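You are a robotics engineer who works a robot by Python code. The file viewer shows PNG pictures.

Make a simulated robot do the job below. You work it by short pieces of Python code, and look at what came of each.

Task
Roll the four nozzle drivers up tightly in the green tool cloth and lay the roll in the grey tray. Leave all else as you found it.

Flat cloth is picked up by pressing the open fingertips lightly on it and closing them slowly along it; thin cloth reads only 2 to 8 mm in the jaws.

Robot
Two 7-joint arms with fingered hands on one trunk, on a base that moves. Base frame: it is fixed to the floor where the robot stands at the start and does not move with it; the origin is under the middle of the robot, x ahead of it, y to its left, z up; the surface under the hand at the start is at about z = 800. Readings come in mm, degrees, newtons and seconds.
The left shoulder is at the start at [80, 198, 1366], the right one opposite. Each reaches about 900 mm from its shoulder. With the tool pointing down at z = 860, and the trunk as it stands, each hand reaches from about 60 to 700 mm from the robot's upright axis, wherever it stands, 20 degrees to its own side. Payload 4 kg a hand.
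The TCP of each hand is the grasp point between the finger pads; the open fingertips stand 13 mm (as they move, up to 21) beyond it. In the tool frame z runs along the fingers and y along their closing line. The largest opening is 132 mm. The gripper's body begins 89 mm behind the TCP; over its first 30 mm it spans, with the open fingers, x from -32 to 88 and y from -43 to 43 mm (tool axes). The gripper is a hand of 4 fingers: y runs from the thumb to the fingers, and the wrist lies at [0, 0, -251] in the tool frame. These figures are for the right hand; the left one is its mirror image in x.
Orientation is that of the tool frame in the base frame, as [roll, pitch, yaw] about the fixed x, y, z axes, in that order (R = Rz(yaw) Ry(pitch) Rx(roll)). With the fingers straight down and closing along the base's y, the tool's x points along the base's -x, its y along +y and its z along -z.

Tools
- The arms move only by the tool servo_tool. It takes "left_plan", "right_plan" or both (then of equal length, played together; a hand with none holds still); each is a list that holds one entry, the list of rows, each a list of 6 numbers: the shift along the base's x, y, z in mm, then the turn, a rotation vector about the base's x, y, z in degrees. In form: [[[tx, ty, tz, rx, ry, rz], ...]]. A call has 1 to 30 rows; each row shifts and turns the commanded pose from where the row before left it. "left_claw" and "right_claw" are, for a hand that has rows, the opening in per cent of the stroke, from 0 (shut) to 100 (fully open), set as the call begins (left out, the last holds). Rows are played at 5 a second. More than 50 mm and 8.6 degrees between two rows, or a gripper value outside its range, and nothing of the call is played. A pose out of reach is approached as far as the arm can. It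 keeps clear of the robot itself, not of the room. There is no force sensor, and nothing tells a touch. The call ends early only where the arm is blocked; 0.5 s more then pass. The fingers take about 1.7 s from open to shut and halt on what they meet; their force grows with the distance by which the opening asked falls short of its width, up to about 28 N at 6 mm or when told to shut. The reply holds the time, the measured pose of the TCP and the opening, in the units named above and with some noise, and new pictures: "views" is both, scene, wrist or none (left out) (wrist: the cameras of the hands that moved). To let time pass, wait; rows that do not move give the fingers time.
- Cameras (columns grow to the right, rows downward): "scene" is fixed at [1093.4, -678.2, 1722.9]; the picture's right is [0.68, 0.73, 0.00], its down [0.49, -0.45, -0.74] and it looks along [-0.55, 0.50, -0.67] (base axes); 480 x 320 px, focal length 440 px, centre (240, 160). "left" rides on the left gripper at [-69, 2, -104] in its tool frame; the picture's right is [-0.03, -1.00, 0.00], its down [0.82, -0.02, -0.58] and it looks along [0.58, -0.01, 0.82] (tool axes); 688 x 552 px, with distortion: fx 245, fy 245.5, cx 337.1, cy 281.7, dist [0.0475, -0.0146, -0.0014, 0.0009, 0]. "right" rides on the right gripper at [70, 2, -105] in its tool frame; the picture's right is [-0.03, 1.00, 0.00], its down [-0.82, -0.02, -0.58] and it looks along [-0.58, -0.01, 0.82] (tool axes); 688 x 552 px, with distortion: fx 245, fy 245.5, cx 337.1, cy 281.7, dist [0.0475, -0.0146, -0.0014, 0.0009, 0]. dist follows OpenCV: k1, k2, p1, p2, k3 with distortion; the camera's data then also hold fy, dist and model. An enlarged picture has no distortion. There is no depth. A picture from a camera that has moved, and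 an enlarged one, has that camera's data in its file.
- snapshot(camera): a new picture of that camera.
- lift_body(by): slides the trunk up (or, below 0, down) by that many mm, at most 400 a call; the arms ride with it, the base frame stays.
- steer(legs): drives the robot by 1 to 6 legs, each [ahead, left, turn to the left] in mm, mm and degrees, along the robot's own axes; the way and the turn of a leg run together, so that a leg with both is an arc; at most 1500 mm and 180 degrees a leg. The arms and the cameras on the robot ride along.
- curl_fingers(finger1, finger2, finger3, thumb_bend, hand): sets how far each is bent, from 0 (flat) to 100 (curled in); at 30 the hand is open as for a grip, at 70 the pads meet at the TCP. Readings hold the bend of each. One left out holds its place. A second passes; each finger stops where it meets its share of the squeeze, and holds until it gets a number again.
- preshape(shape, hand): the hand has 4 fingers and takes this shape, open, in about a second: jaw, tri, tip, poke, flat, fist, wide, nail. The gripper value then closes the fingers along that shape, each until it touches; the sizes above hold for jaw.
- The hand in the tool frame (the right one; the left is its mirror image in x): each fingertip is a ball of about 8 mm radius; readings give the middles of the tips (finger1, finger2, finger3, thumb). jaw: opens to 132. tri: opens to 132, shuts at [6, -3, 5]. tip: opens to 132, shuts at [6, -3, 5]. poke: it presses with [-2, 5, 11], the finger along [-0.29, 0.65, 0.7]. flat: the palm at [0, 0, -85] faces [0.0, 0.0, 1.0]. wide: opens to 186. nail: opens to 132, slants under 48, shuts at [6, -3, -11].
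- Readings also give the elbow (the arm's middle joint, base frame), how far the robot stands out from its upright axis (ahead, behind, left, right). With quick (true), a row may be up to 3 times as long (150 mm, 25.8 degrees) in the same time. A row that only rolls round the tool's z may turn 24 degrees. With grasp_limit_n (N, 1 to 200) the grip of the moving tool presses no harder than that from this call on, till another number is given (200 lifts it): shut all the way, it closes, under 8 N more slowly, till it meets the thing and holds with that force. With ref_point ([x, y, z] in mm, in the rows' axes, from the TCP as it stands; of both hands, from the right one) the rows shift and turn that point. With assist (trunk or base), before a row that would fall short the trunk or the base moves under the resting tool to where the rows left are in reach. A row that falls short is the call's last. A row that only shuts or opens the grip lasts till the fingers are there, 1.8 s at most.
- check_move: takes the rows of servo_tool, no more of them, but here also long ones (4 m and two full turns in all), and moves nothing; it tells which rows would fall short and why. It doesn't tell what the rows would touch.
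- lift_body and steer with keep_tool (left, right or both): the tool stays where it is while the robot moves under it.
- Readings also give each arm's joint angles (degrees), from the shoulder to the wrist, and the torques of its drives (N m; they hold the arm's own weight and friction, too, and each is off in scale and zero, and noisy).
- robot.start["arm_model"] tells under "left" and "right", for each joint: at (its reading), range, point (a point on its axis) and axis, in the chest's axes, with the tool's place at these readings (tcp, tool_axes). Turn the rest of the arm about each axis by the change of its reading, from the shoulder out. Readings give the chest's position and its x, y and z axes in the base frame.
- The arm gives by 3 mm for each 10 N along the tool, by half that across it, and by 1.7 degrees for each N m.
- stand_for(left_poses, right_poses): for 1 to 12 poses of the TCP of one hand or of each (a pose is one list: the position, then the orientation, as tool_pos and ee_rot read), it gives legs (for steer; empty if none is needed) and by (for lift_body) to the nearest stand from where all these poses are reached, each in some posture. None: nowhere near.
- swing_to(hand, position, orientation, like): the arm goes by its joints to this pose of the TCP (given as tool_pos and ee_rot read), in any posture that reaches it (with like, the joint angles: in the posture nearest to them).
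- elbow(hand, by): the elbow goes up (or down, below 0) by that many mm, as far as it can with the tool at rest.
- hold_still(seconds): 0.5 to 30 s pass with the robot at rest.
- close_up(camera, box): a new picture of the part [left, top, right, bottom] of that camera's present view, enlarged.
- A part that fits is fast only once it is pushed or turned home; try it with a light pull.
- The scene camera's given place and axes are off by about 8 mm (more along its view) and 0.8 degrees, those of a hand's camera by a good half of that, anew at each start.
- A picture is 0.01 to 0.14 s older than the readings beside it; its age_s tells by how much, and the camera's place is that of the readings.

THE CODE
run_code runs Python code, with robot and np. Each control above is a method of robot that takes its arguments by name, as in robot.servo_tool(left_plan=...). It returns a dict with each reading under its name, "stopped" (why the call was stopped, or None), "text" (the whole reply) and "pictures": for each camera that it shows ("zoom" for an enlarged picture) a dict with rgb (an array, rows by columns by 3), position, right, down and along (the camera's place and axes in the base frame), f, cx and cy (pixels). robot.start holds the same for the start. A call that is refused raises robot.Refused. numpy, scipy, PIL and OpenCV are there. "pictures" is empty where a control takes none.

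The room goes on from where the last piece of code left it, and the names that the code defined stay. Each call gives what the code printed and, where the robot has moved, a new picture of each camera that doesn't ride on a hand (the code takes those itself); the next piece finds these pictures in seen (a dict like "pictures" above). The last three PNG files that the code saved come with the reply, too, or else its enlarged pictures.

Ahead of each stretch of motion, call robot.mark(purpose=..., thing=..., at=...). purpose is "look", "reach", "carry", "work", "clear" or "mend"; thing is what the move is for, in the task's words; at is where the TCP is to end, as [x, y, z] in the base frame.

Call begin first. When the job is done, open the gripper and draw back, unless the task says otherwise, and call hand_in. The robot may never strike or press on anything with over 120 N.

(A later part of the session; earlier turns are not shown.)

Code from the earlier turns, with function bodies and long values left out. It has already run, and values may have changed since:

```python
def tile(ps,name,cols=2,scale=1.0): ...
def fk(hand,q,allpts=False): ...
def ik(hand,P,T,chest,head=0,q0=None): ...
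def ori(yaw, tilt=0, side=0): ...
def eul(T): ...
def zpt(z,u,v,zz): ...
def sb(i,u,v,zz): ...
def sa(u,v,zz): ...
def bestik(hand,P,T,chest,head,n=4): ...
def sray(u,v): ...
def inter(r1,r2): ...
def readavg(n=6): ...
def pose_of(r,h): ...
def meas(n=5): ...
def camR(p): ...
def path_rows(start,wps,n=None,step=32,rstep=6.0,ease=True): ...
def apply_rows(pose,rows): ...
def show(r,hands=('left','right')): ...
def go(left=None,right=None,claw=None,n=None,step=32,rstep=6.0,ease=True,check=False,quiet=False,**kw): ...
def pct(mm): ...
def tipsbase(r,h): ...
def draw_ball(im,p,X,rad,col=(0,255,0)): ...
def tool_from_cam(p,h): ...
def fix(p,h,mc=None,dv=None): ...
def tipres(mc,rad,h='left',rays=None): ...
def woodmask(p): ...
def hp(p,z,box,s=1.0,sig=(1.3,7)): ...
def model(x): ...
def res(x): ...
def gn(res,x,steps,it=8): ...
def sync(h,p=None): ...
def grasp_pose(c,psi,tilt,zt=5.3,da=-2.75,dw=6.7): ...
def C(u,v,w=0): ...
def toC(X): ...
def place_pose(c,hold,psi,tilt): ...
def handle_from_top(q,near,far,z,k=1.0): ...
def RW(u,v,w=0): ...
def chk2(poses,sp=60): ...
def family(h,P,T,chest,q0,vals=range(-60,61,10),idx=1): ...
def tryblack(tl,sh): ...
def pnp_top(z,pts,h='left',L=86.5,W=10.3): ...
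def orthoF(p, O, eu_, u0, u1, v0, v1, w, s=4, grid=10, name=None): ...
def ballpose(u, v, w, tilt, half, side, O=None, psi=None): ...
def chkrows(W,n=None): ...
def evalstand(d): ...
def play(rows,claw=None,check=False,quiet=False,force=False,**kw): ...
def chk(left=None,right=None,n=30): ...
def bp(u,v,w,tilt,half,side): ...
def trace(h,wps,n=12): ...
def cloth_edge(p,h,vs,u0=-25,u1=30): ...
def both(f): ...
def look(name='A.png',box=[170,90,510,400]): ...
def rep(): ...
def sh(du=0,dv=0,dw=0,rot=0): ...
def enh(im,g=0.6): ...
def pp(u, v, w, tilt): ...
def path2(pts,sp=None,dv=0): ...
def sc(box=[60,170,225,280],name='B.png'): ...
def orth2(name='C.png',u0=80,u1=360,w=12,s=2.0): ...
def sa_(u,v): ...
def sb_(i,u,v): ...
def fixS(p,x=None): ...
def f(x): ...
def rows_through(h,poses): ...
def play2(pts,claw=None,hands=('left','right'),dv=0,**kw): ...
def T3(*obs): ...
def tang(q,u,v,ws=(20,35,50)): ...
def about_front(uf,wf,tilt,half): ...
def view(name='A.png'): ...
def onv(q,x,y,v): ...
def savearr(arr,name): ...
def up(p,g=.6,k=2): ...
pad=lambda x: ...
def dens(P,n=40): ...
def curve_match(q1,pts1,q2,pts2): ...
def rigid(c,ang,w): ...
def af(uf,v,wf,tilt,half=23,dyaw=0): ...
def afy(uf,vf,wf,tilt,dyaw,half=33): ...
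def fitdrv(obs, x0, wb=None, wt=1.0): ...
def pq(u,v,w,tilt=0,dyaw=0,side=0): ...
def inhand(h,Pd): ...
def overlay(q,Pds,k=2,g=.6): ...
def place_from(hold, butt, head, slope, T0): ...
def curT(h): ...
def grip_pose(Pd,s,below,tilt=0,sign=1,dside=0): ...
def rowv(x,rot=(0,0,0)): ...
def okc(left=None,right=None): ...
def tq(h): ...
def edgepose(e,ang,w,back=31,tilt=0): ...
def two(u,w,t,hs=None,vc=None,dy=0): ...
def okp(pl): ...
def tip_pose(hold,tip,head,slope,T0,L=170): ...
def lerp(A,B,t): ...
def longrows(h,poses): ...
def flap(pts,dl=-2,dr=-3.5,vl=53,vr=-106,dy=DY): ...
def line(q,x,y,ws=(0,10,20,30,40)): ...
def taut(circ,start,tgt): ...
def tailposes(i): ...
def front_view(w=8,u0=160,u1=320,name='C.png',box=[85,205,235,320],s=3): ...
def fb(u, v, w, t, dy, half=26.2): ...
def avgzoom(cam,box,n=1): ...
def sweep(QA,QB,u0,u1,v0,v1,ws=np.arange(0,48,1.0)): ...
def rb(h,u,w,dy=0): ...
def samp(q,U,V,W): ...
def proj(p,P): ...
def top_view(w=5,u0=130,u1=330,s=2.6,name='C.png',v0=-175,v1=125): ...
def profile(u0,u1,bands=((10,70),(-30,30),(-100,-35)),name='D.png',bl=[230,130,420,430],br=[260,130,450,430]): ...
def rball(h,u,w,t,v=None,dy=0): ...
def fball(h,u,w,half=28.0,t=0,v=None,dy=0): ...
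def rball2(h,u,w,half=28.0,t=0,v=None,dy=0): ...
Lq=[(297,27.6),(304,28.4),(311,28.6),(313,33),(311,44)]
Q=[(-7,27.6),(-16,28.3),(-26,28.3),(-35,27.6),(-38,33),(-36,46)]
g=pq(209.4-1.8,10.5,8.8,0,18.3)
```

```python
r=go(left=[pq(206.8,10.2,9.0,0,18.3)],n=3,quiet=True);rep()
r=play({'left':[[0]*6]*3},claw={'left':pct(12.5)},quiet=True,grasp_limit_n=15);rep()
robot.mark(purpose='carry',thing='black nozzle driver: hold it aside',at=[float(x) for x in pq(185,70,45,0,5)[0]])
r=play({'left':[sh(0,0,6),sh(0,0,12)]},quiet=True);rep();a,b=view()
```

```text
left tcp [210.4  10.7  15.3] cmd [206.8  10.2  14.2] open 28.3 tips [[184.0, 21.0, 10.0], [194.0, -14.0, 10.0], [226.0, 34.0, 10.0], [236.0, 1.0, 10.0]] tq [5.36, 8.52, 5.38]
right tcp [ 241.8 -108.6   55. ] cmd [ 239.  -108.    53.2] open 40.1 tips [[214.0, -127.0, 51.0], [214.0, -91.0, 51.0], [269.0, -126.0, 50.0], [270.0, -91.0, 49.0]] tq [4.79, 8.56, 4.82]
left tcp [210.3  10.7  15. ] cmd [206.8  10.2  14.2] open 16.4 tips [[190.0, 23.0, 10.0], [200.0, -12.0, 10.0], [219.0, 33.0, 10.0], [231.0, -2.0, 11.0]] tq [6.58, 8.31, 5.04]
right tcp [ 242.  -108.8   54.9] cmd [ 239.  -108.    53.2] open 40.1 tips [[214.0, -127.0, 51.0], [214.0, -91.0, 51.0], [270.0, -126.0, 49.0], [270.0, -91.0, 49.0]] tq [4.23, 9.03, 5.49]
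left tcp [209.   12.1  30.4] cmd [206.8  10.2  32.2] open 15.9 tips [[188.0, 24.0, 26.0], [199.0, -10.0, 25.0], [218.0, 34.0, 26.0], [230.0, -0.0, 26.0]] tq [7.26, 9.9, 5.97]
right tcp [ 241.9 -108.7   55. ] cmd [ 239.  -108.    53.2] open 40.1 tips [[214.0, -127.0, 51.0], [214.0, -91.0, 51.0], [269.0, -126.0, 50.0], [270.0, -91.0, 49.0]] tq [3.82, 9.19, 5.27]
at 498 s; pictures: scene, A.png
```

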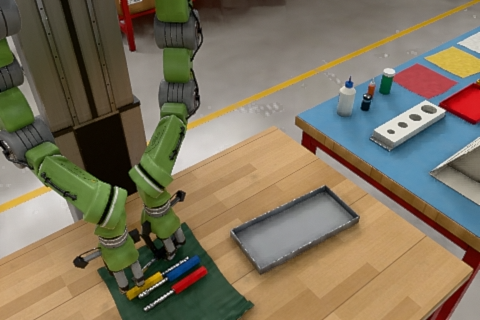

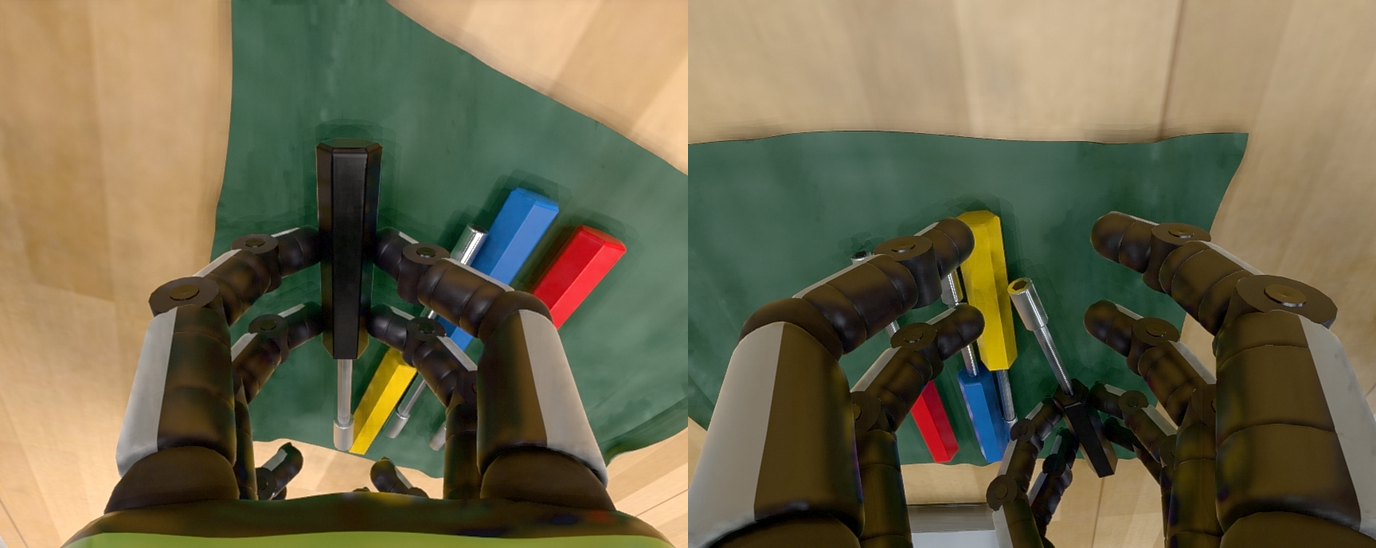

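```python
r=go(left=[pq(204,40,45,0,12),pq(205,110,48,0,0)],right=[fball('right',273,42,t=3,v=-90),fball('right',274,33,t=3,v=-62),fball('right',274,24,t=3,v=-59)],quiet=True,step=20);rep()
robot.mark(purpose='mend',thing='yellow nozzle driver: roll it clear for picking',at=[float(x) for x in fball('right',240,26,v=-59)[0]])
Q=[(-7,25.3),(-16,25.8),(-26,25.8),(-35,25.3)]
r=play({'right':rows_through('right',[fball('right',274+d,w,t=3,v=-59) for d,w in Q])},quiet=True);rep();a,b=view()
```

```text
left tcp [206.1 111.1  52.5] cmd [205.  110.   53.2] open 15.5 tips [[190.0, 93.0, 47.0], [190.0, 129.0, 48.0], [221.0, 93.0, 48.0], [220.0, 129.0, 48.0]] tq [4.27, 9.12, 5.53]
right tcp [245.3 -59.3  32.4] cmd [243.  -59.   29.2] open 40.1 tips [[217.0, -78.0, 28.0], [217.0, -41.0, 28.0], [273.0, -77.0, 27.0], [273.0, -41.0, 26.0]] tq [4.62, 8.63, 5.3]
left tcp [206.4 111.5  51.6] cmd [205.  110.   53.2] open 15.5 tips [[190.0, 93.0, 46.0], [190.0, 129.0, 47.0], [221.0, 94.0, 47.0], [220.0, 130.0, 47.0]] tq [3.65, 9.03, 5.9]
right tcp [211.2 -59.2  34.2] cmd [208.  -59.   30.5] open 40.4 tips [[183.0, -78.0, 30.0], [183.0, -41.0, 30.0], [239.0, -77.0, 29.0], [239.0, -41.0, 28.0]] tq [0.5, 5.77, 3.34]
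at 502 s; pictures: scene, A.png
```

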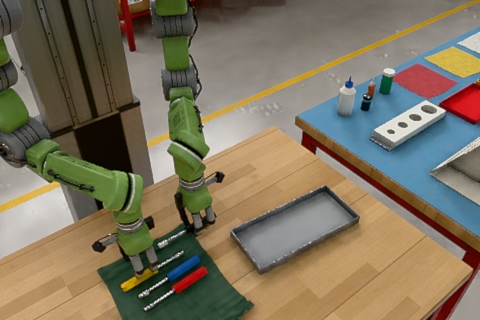

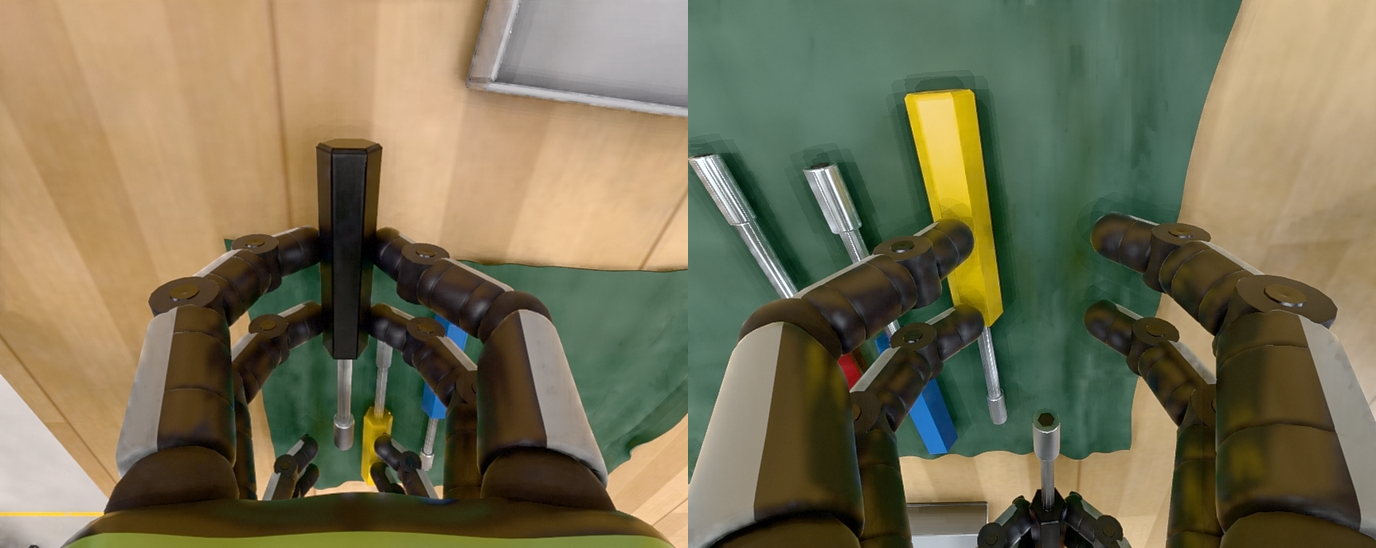

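```python
robot.mark(purpose='reach',thing='yellow nozzle driver',at=[float(x) for x in pq(234,-61,8,0,0)[0]])
r=go(right=[pq(209,-59,34,3,0),pq(222,-60,38,1,0),pq(233,-61,33,0,0)],claw={'right':pct(29)},quiet=True,step=12);rep();Lf,Rf=top_view(10.5,210,335,s=3.4);a,b=view()
```

```text
left tcp [206.9 111.4  51.6] cmd [205.  110.   53.2] open 15.5 tips [[190.0, 93.0, 46.0], [191.0, 129.0, 47.0], [222.0, 94.0, 47.0], [220.0, 130.0, 47.0]] tq [4.18, 9.07, 5.53]
right tcp [235.6 -61.5  40.8] cmd [233.  -61.   38.2] open 29.1 tips [[214.0, -79.0, 36.0], [214.0, -43.0, 36.0], [258.0, -80.0, 36.0], [257.0, -44.0, 35.0]] tq [3.04, 8.76, 5.61]
at 503 s; pictures: scene, C.png, A.png
```

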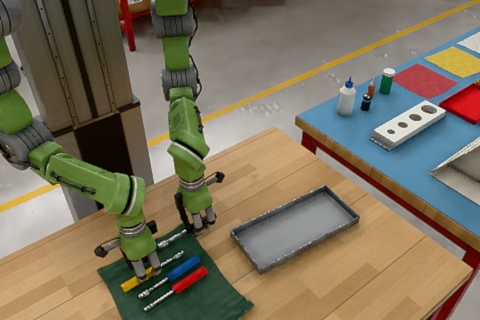

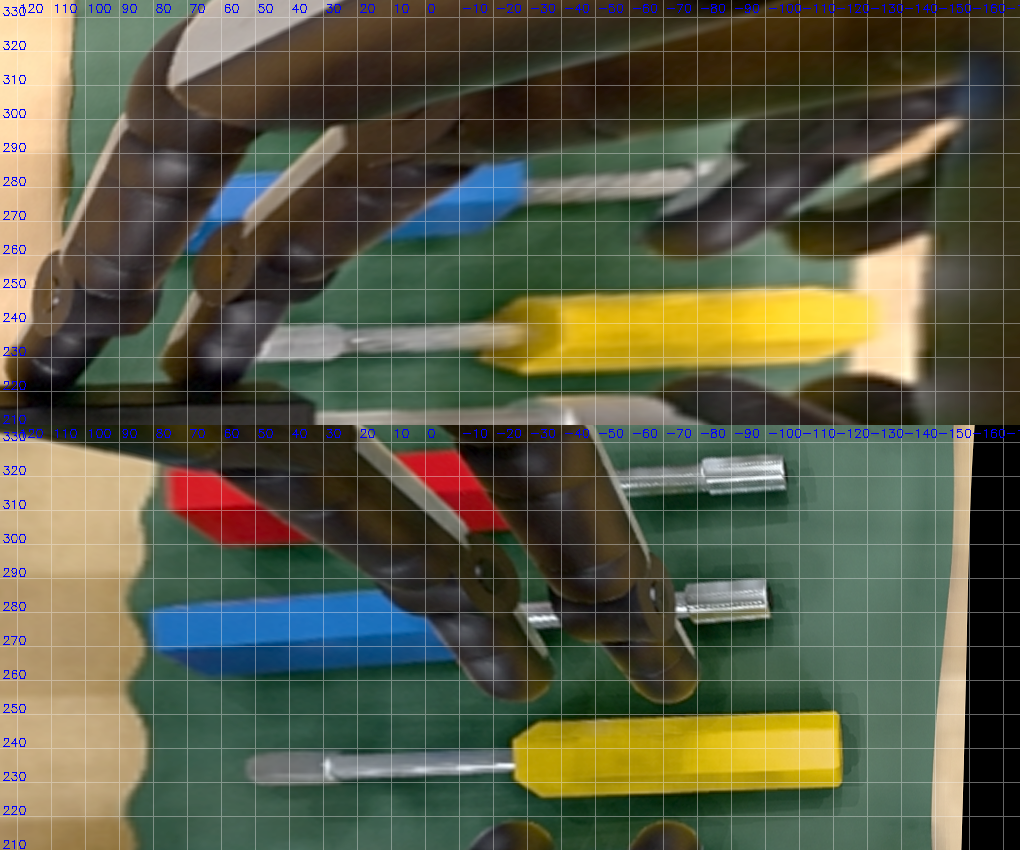

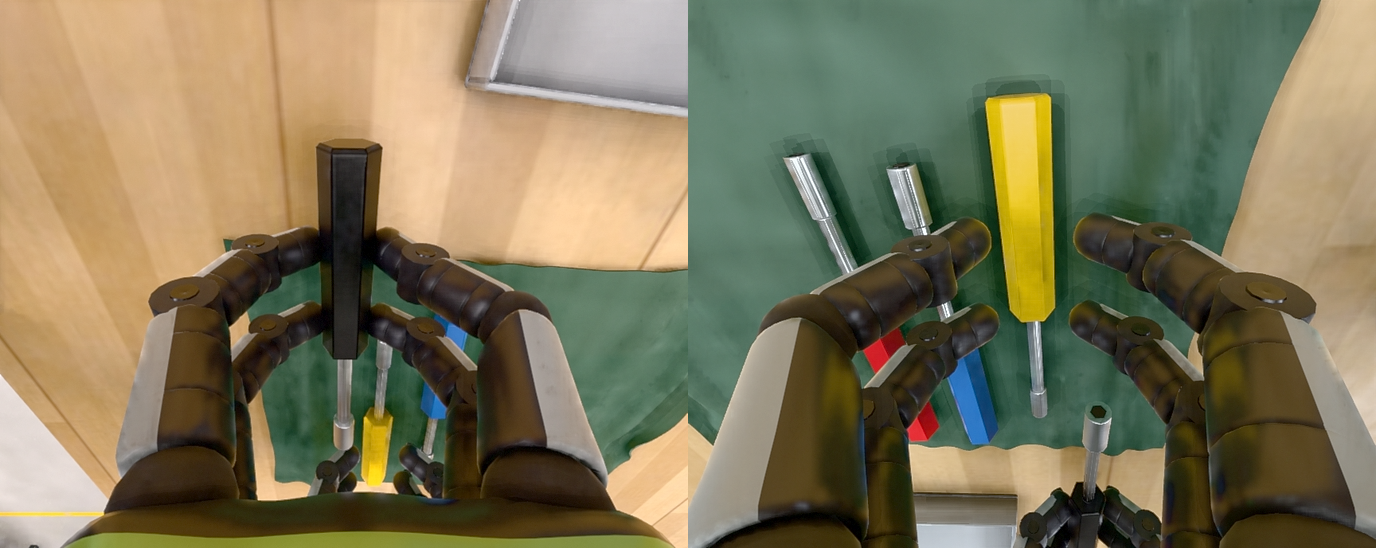

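```python
r=go(right=[pq(235,-59.5,7.8,0,2)],n=3,quiet=True);rep()
r=play({'right':[[0]*6]*3},claw={'right':pct(12.5)},quiet=True,grasp_limit_n=15);rep()
robot.mark(purpose='carry',thing='yellow nozzle driver',at=[float(x) for x in pq(296,-60,20,0,3.5)[0]])
r=play({'right':[sh(0,0,6),sh(0,0,13)]},quiet=True);rep();a,b=view()
```

```text
left tcp [206.8 111.4  51.6] cmd [205.  110.   53.2] open 15.5 tips [[190.0, 93.0, 46.0], [191.0, 129.0, 47.0], [222.0, 94.0, 47.0], [220.0, 130.0, 47.0]] tq [3.6, 8.88, 5.76]
right tcp [239.5 -61.   15.9] cmd [235.  -59.5  13. ] open 29.1 tips [[218.0, -80.0, 11.0], [217.0, -43.0, 11.0], [263.0, -78.0, 11.0], [261.0, -43.0, 11.0]] tq [3.54, 8.55, 5.38]
left tcp [206.8 111.4  51.6] cmd [205.  110.   53.2] open 15.5 tips [[190.0, 93.0, 46.0], [191.0, 129.0, 47.0], [222.0, 94.0, 47.0], [220.0, 130.0, 47.0]] tq [3.59, 9.13, 5.89]
right tcp [238.5 -61.2  15.8] cmd [235.  -59.5  13. ] open 18.6 tips [[223.0, -44.0, 12.0], [225.0, -80.0, 11.0], [255.0, -43.0, 11.0], [257.0, -79.0, 10.0]] tq [3.89, 8.72, 5.25]
left tcp [206.7 111.4  51.6] cmd [205.  110.   53.2] open 15.5 tips [[190.0, 93.0, 46.0], [191.0, 129.0, 47.0], [222.0, 94.0, 47.0], [220.0, 130.0, 47.0]] tq [3.72, 9.29, 6.07]
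right tcp [237.7 -59.8  33.8] cmd [235.  -59.5  32. ] open 18.6 tips [[224.0, -79.0, 29.0], [223.0, -42.0, 30.0], [254.0, -41.0, 29.0], [256.0, -77.0, 28.0]] tq [4.88, 9.01, 5.23]
at 507 s; pictures: scene, A.png
```

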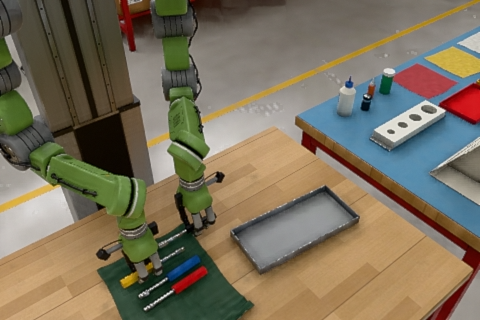

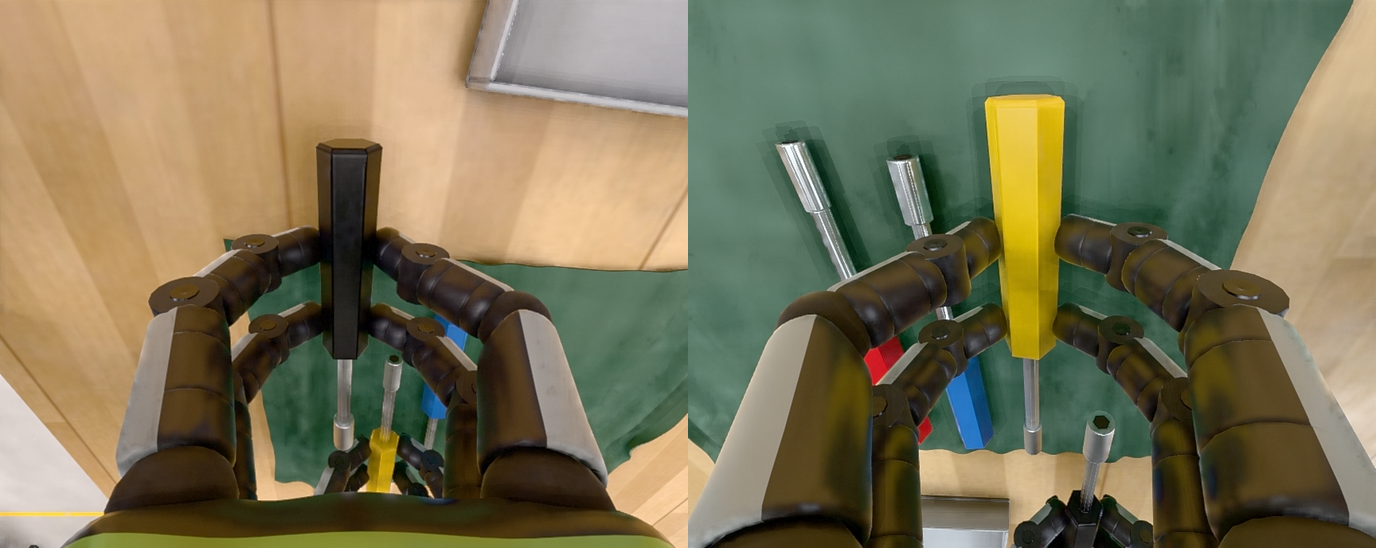

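```python
r=go(right=[pq(250,-59.5,34,0,2.5),pq(285,-59.5,35,0,3.5),pq(294.5,-59.5,28,0,3.5),pq(294.5,-59.5,21.5,0,3.5)],quiet=True,step=20);rep();a,b=view()
```

```text
left tcp [208.1 109.3  50.9] cmd [205.  110.   53.2] open 15.5 tips [[192.0, 91.0, 46.0], [192.0, 127.0, 46.0], [223.0, 92.0, 47.0], [222.0, 127.0, 46.0]] tq [3.21, 8.5, 6.16]
right tcp [298.1 -60.6  28.4] cmd [294.5 -59.5  26.7] open 18.4 tips [[283.0, -43.0, 25.0], [285.0, -80.0, 24.0], [314.0, -42.0, 23.0], [317.0, -78.0, 23.0]] tq [6.58, 10.53, 6.04]
at 508 s; pictures: scene, A.png
```

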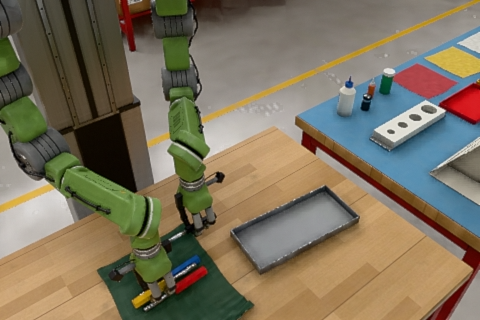

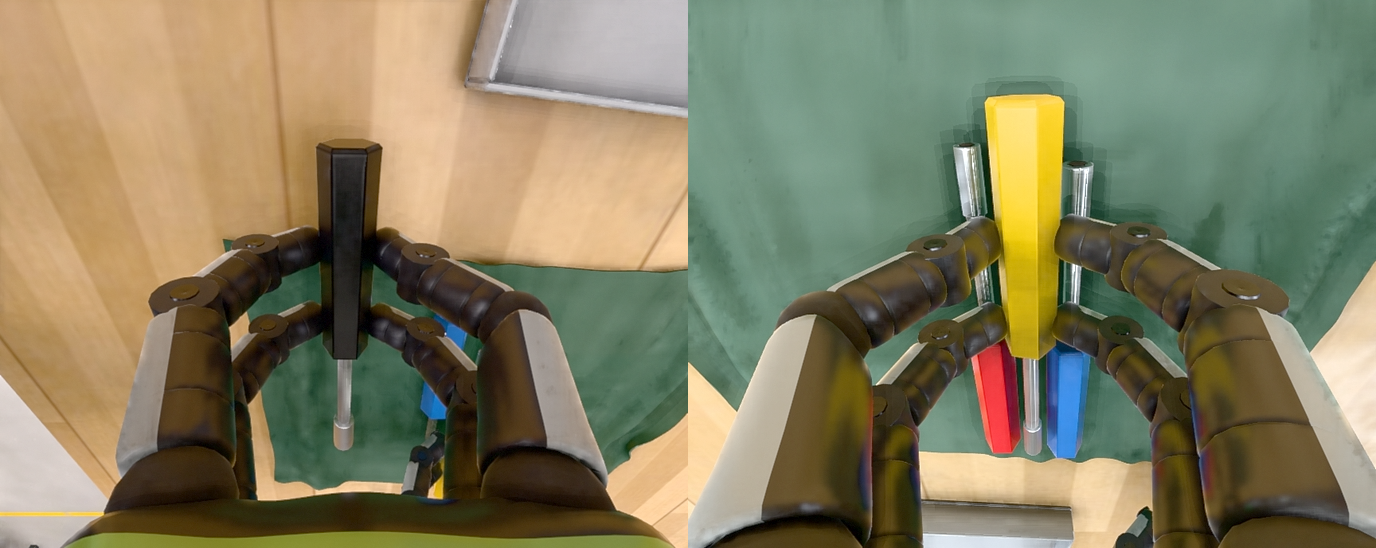

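```python
r=play({'right':[sh(0,0,-0.6),[0]*6,[0]*6]},claw={'right':pct(24)},quiet=True)
robot.mark(purpose='mend',thing='red and blue nozzle drivers: nudge them together',at=[float(x) for x in pq(291,8,12,0,3.5)[0]])
r=go(right=[pq(294.5,-59.5,33,0,3.5),pq(293,-35,42,0,3.5),pq(291.5,5,36,0,3.5)],claw={'right':pct(68)},quiet=True,step=18);rep();a,b=view();Lf,Rf=top_view(10.5,250,340,s=3.4)
```

```text
left tcp [208.3 109.6  50.8] cmd [205.  110.   53.2] open 15.4 tips [[192.0, 91.0, 45.0], [192.0, 127.0, 46.0], [223.0, 92.0, 46.0], [222.0, 128.0, 46.0]] tq [3.47, 9.16, 5.5]
right tcp [295.4   4.6  43.6] cmd [291.5   5.   41.2] open 67.0 tips [[254.0, 20.0, 39.0], [256.0, -16.0, 39.0], [339.0, -11.0, 39.0], [336.0, 26.0, 38.0]] tq [7.66, 10.11, 5.56]
at 511 s; pictures: scene, A.png, C.png
```

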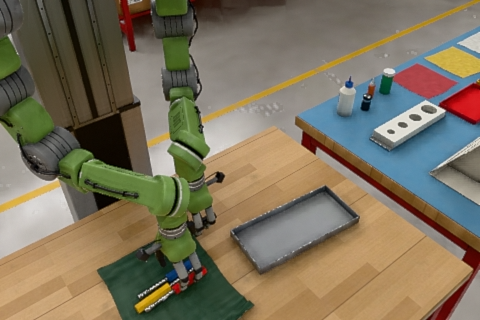

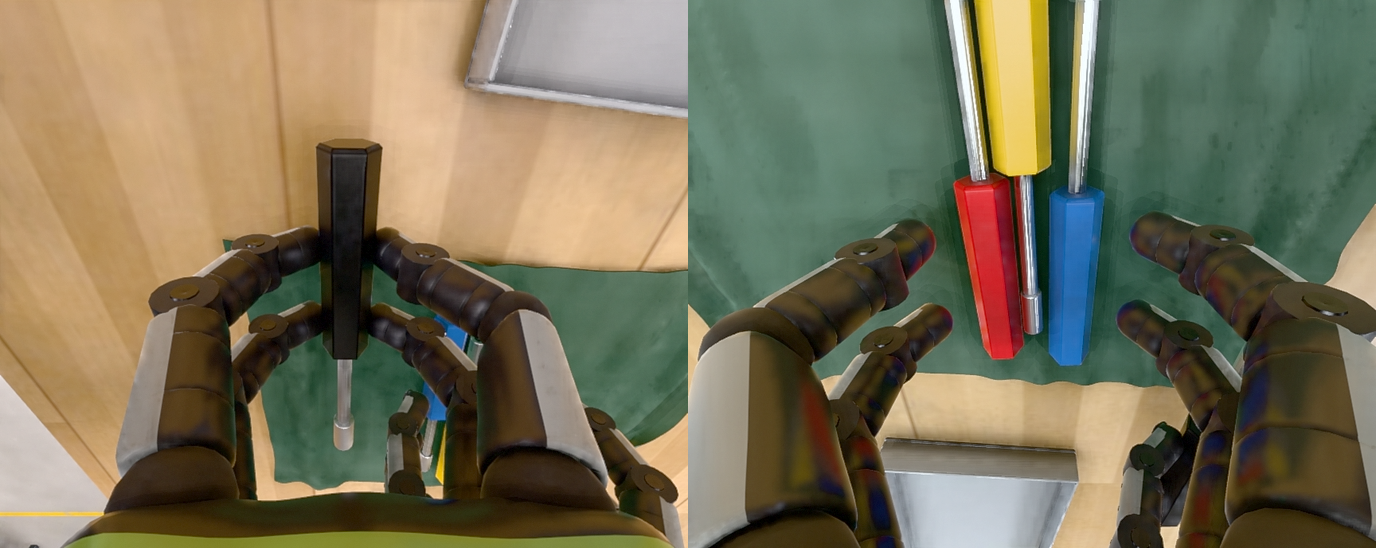

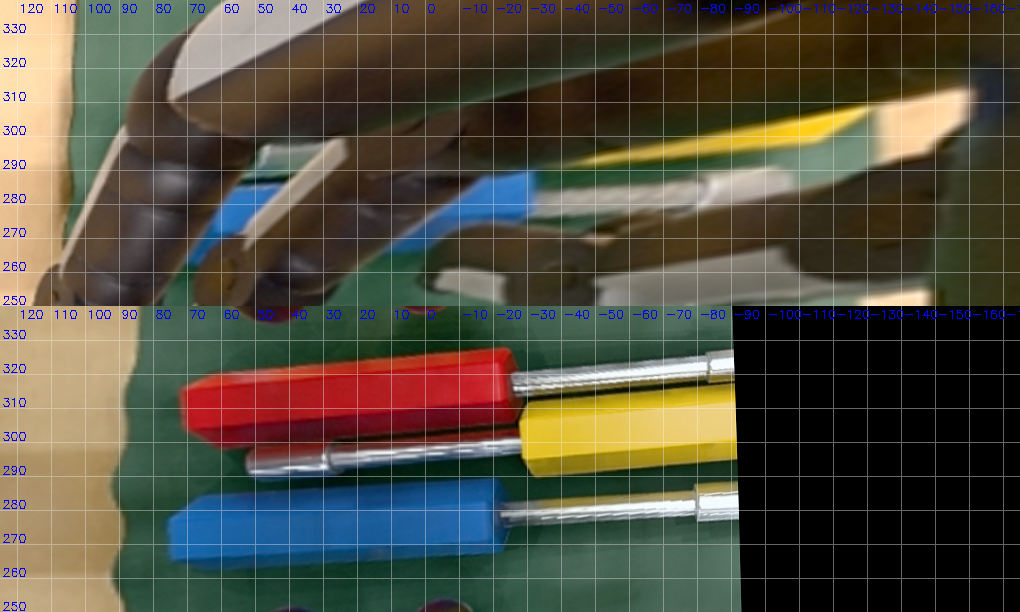

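```python
r=go(right=[pq(292.3,5,10,0,4.3)],n=3,quiet=True);rep()
r=play({'right':[sh(1.5),sh(1),sh(0.5),[0]*6]},claw={'right':pct(50.5)},quiet=True,grasp_limit_n=4);rep();a,b=view()
```

```text
left tcp [208.  109.3  50.9] cmd [205.  110.   53.2] open 15.4 tips [[192.0, 91.0, 46.0], [192.0, 127.0, 46.0], [223.0, 92.0, 47.0], [222.0, 128.0, 46.0]] tq [3.99, 8.54, 6.12]
right tcp [294.    3.2  15.9] cmd [292.3   5.   15.2] open 67.0 tips [[255.0, -18.0, 11.0], [252.0, 18.0, 11.0], [334.0, 25.0, 10.0], [338.0, -11.0, 11.0]] tq [7.95, 10.03, 5.72]
left tcp [208.  109.4  50.9] cmd [205.  110.   53.2] open 15.4 tips [[192.0, 91.0, 46.0], [192.0, 127.0, 46.0], [223.0, 92.0, 47.0], [222.0, 128.0, 46.0]] tq [3.72, 8.63, 5.9]
right tcp [296.5   4.7  16.2] cmd [295.3   5.   15.2] open 51.6 tips [[264.0, -17.0, 11.0], [261.0, 20.0, 12.0], [332.0, -10.0, 11.0], [330.0, 26.0, 11.0]] tq [8.51, 10.33, 5.17]
at 513 s; pictures: scene, A.png
```

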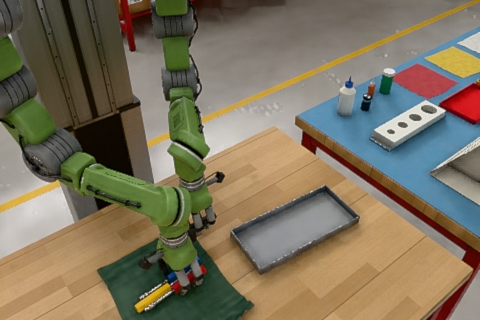

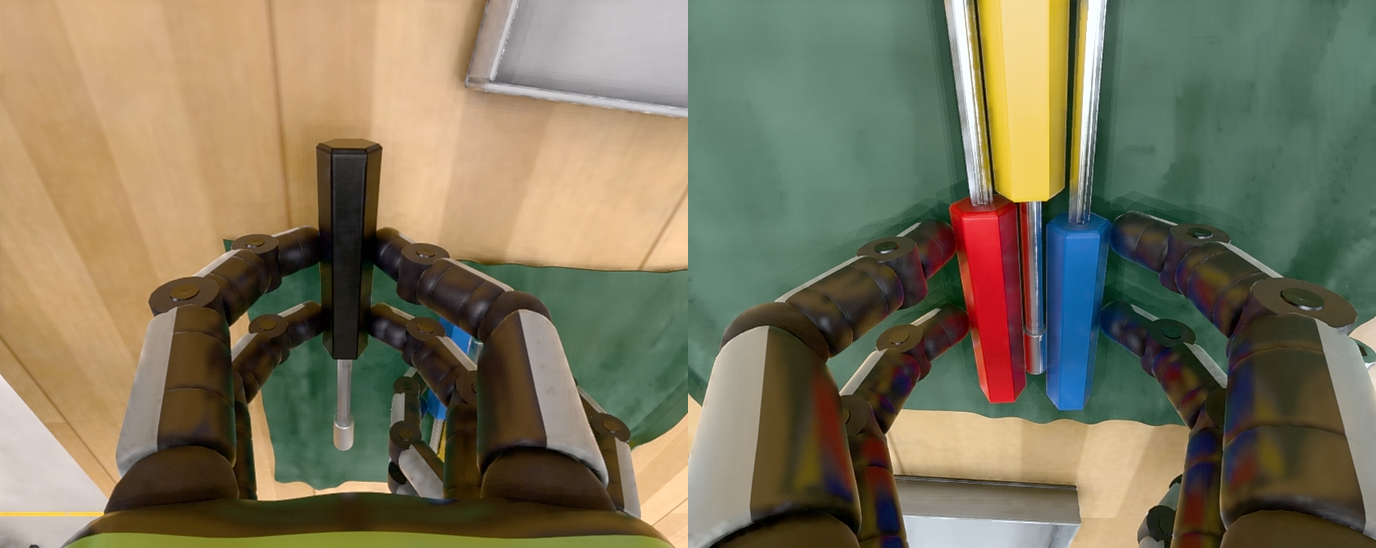

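```python
robot.mark(purpose='carry',thing='black nozzle driver',at=[float(x) for x in pq(294.5,7,29,0,4.3)[0]])
r=play({'right':[sh(0,0,0),sh(0,0,14)]},claw={'right':pct(60)},quiet=True)
Rw=[pq(295,0,46,0,4),pq(280,-50,58,0,3),pq(225,-98,56,0,2),pq(178,-98,44,0,2)]
Lw=[pq(215,110,50,0,0.5),pq(250,102,52,0,2),pq(288,55,50,0,4),pq(294.5,7,43,0,4.3)]
r=go(left=Lw,right=Rw,quiet=True,step=24);rep();a,b=view();z=sc([115,225,225,310])
```

```text
left tcp [296.8   7.9  46.3] cmd [294.5   7.   48.2] open 12.7 tips [[284.0, -11.0, 41.0], [282.0, 24.0, 41.0], [312.0, -9.0, 41.0], [309.0, 27.0, 41.0]] tq [9.53, 11.03, 6.05]
right tcp [180.2 -99.3  52.8] cmd [178.  -98.   49.2] open 59.9 tips [[143.0, -119.0, 48.0], [141.0, -82.0, 48.0], [219.0, -116.0, 48.0], [217.0, -79.0, 47.0]] tq [1.17, 7.79, 4.73]
at 517 s; pictures: scene, A.png, B.png
```

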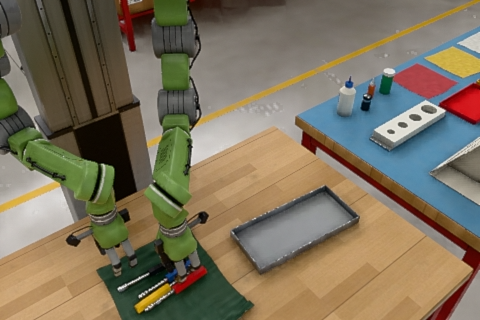

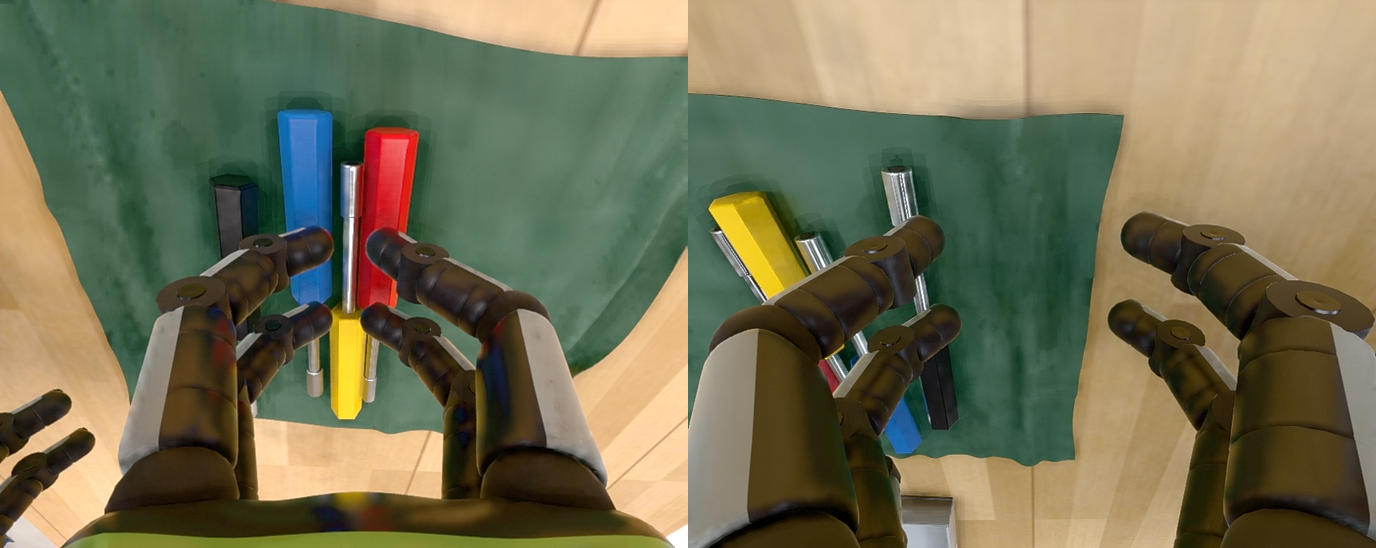

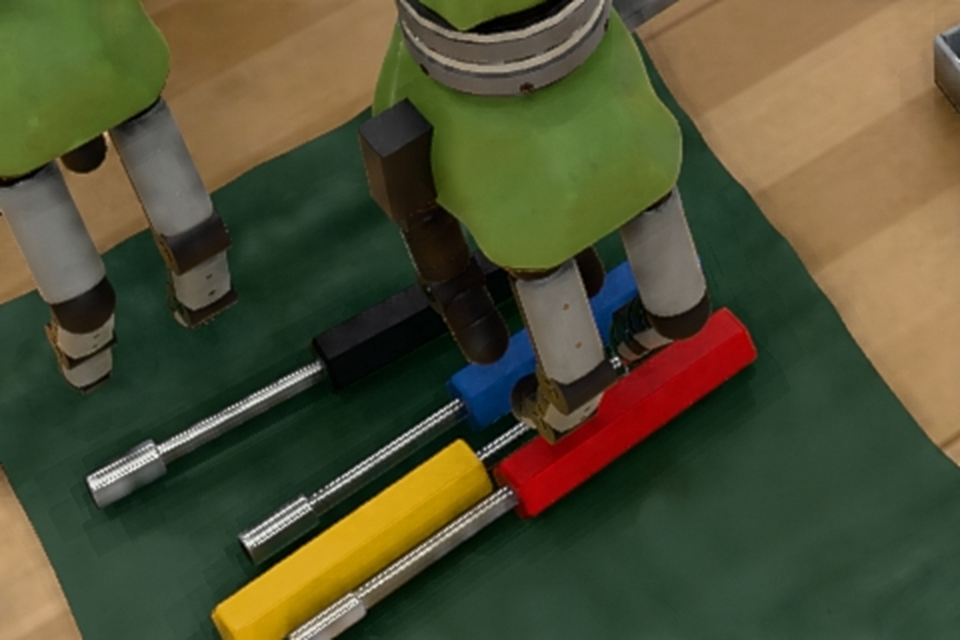

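```python
Lf,Rf,S=front_view(10.5,205,335,s=3.1,box=[100,222,225,315])
```

```text
at 517 s; pictures: C.png
```

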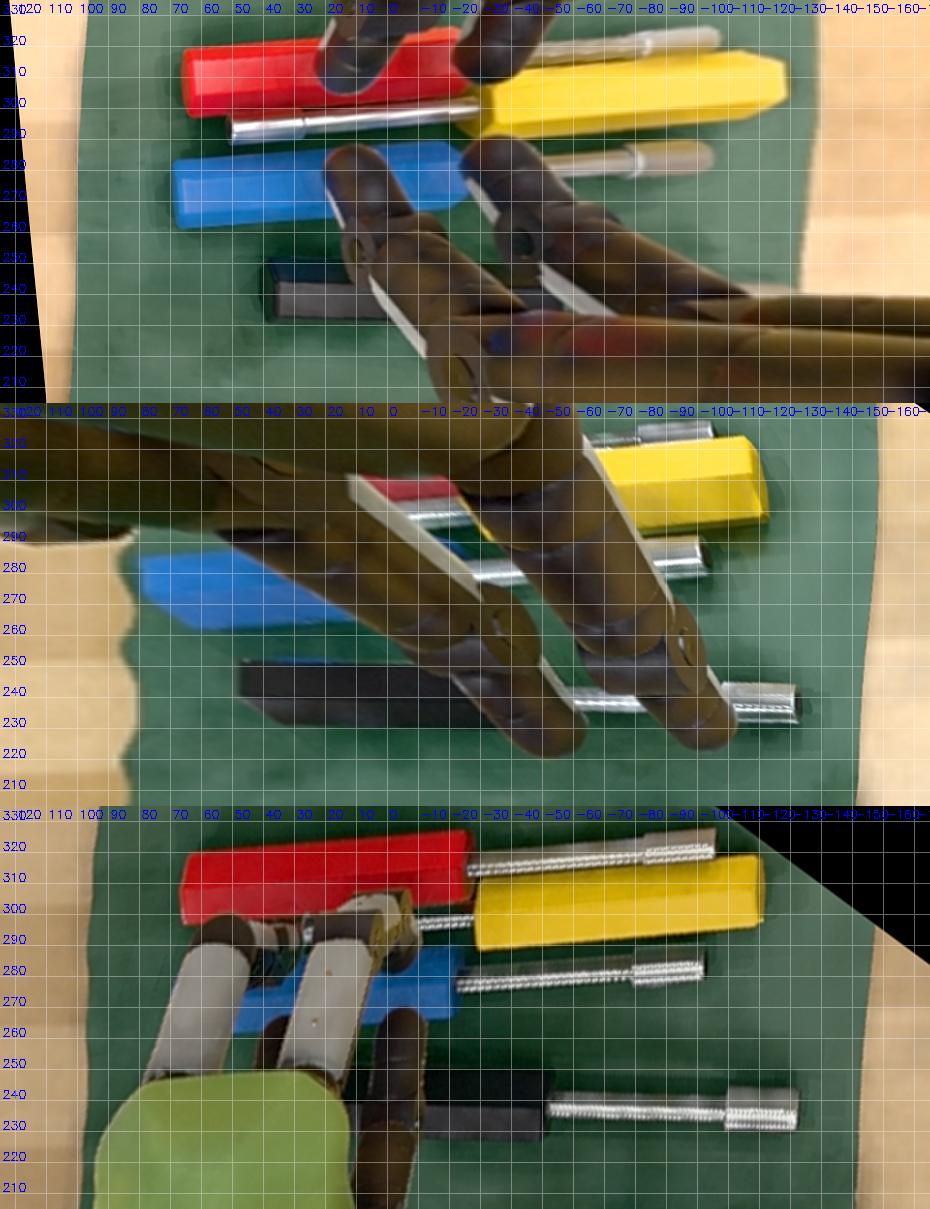

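```python
robot.mark(purpose='mend',thing='black nozzle driver: roll it clear for picking',at=[float(x) for x in rball2('left',228,28,half=39,t=-6,v=-27)[0]])
def lb(u,w,v=-27): return rball2('left',u,w,half=39,t=-6,v=v,dy=-1)
r=go(left=[lb(252,42,-10),lb(251,34),lb(250,26.8)],right=[pq(160,-122,44,0,2)],claw={'left':pct(62),'right':pct(37)},quiet=True,step=12,grasp_limit_n=15);rep()
r=play({'left':rows_through('left',[lb(244,27.8),lb(236,28.3),lb(228,28.3),lb(225,33),lb(232,40,-22),rball2('left',250,38,half=39,t=-2,v=-5,dy=3),pq(294.5,3,32,0,4.3)])},quiet=True);rep();a,b=view();Lf,Rf,S=front_view(10.5,205,335,s=2.6,box=[100,222,225,315])
```

```text
left tcp [289.8 -25.2  35. ] cmd [286.7 -27.   36.3] open 61.2 tips [[250.0, -42.0, 26.0], [252.0, -7.0, 26.0], [327.0, -44.0, 34.0], [330.0, -8.0, 33.0]] tq [9.82, 10.35, 5.71]
right tcp [ 164.3 -121.7   50. ] cmd [ 160.  -122.    49.2] open 35.5 tips [[138.0, -141.0, 45.0], [138.0, -105.0, 45.0], [191.0, -138.0, 43.0], [189.0, -103.0, 45.0]] tq [-0.32, 7.21, 5.37]
left tcp [297.1   5.2  36.4] cmd [294.5   3.   37.2] open 61.3 tips [[259.0, -16.0, 32.0], [257.0, 20.0, 32.0], [335.0, 25.0, 30.0], [336.0, -11.0, 31.0]] tq [10.38, 10.32, 5.54]
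right tcp [ 164.  -121.6   50.7] cmd [ 160.  -122.    49.2] open 35.5 tips [[138.0, -141.0, 45.0], [137.0, -105.0, 46.0], [191.0, -138.0, 44.0], [189.0, -103.0, 46.0]] tq [0.22, 7.3, 5.52]
at 521 s; pictures: scene, A.png, C.png
```

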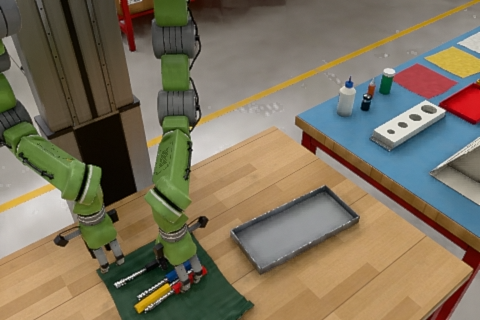

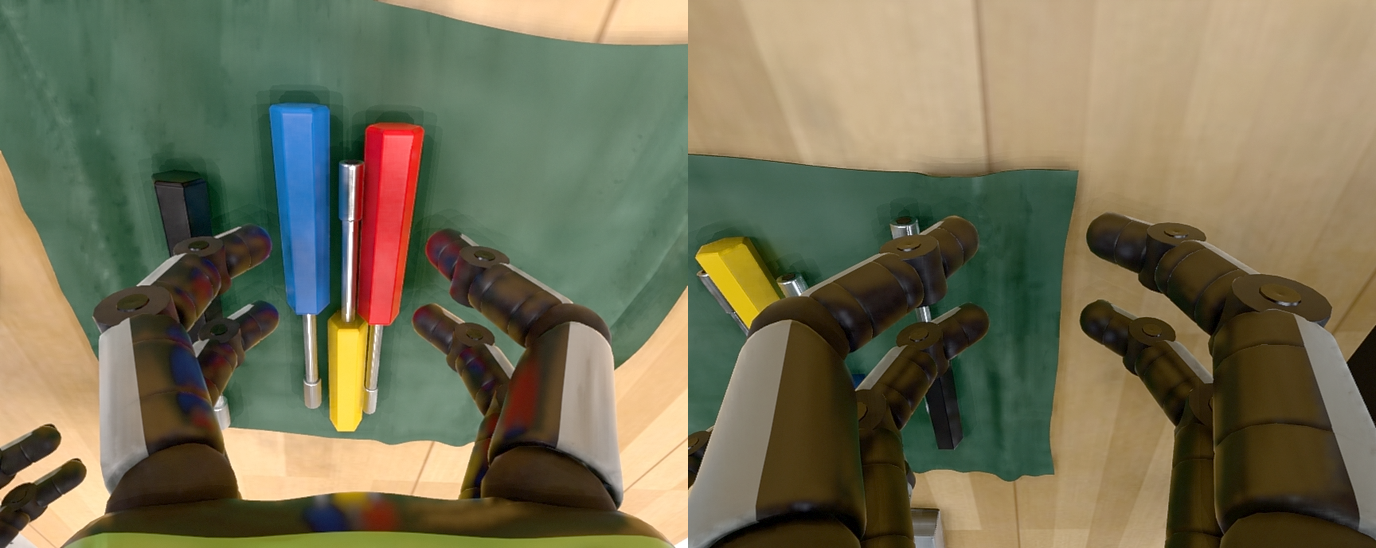

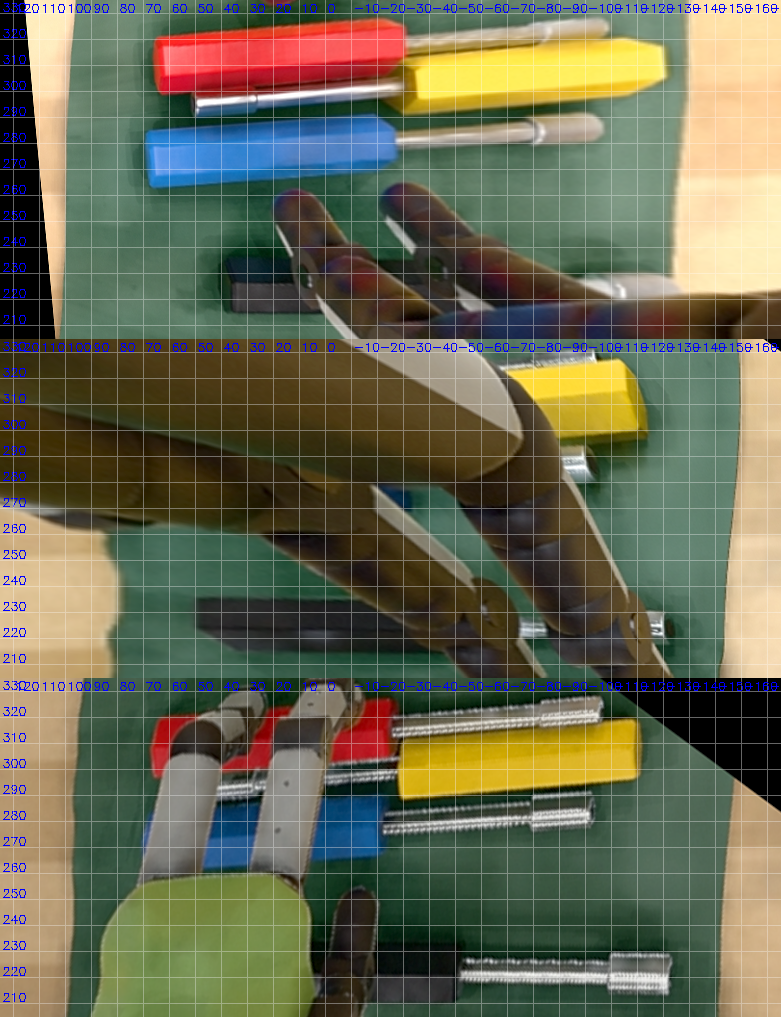

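```python
r=go(left=[pq(294,3,16,0,4.3)],n=2,quiet=True);rep()
r=play({'left':[sh(1),sh(1),sh(0.5),[0]*6]},claw={'left':pct(48)},quiet=True,grasp_limit_n=7);rep();a,b=view()
```

```text
left tcp [296.4   3.2  20.3] cmd [294.    3.   21.2] open 61.3 tips [[258.0, -18.0, 16.0], [256.0, 18.0, 16.0], [334.0, 24.0, 14.0], [336.0, -12.0, 15.0]] tq [10.36, 10.37, 5.46]
right tcp [ 164.5 -121.6   50.6] cmd [ 160.  -122.    49.2] open 35.5 tips [[139.0, -141.0, 45.0], [138.0, -105.0, 46.0], [191.0, -138.0, 44.0], [190.0, -103.0, 46.0]] tq [-0.68, 7.02, 5.35]
left tcp [297.8   4.4  21.1] cmd [296.5   3.   21.2] open 49.3 tips [[264.0, 20.0, 16.0], [266.0, -16.0, 15.0], [332.0, -10.0, 16.0], [330.0, 25.0, 17.0]] tq [9.98, 10.53, 5.45]
right tcp [ 164.5 -121.6   50.5] cmd [ 160.  -122.    49.2] open 35.5 tips [[139.0, -141.0, 45.0], [138.0, -105.0, 46.0], [191.0, -138.0, 44.0], [190.0, -103.0, 46.0]] tq [-0.52, 7.25, 5.23]
at 524 s; pictures: scene, A.png
```

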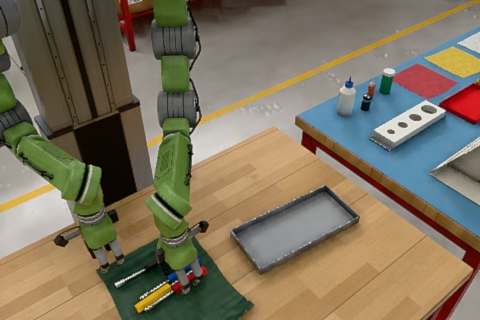

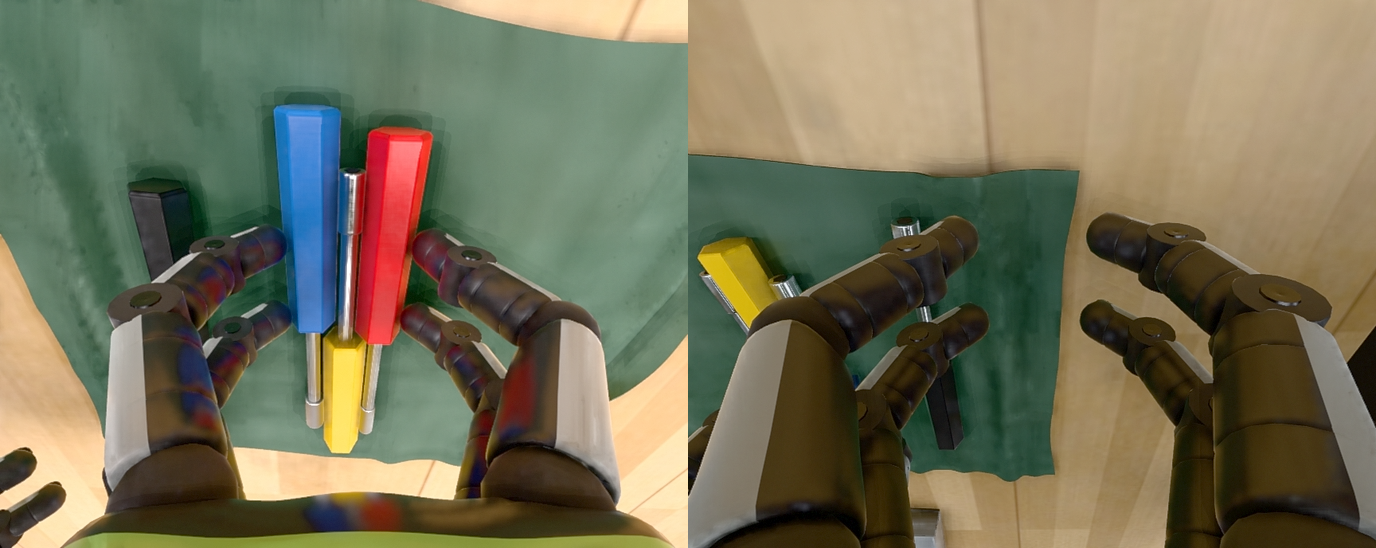

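```python
robot.mark(purpose='reach',thing='black nozzle driver',at=[float(x) for x in pq(222,-21,9,0,-1)[0]])
r=play({'left':[sh(0,0,0),sh(0,0,15)]},claw={'left':pct(57)},quiet=True,grasp_limit_n=15)
r=go(left=[pq(290,1,42,0,4),pq(250,-14,44,0,1),pq(222.5,-20,33,0,-1)],claw={'left':pct(29)},quiet=True,step=20);rep();a,b=view();Lf,Rf=top_view(10.5,205,335,s=3.1)
```

```text
left tcp [226.6 -19.1  37.1] cmd [222.5 -20.   38.2] open 28.6 tips [[204.0, -37.0, 32.0], [205.0, -1.0, 32.0], [248.0, -37.0, 32.0], [249.0, -2.0, 32.0]] tq [8.28, 9.87, 5.36]
right tcp [ 164.2 -121.5   50.6] cmd [ 160.  -122.    49.2] open 35.5 tips [[138.0, -141.0, 45.0], [137.0, -105.0, 46.0], [191.0, -138.0, 44.0], [189.0, -103.0, 46.0]] tq [-0.39, 6.83, 5.51]
at 526 s; pictures: scene, A.png, C.png
```

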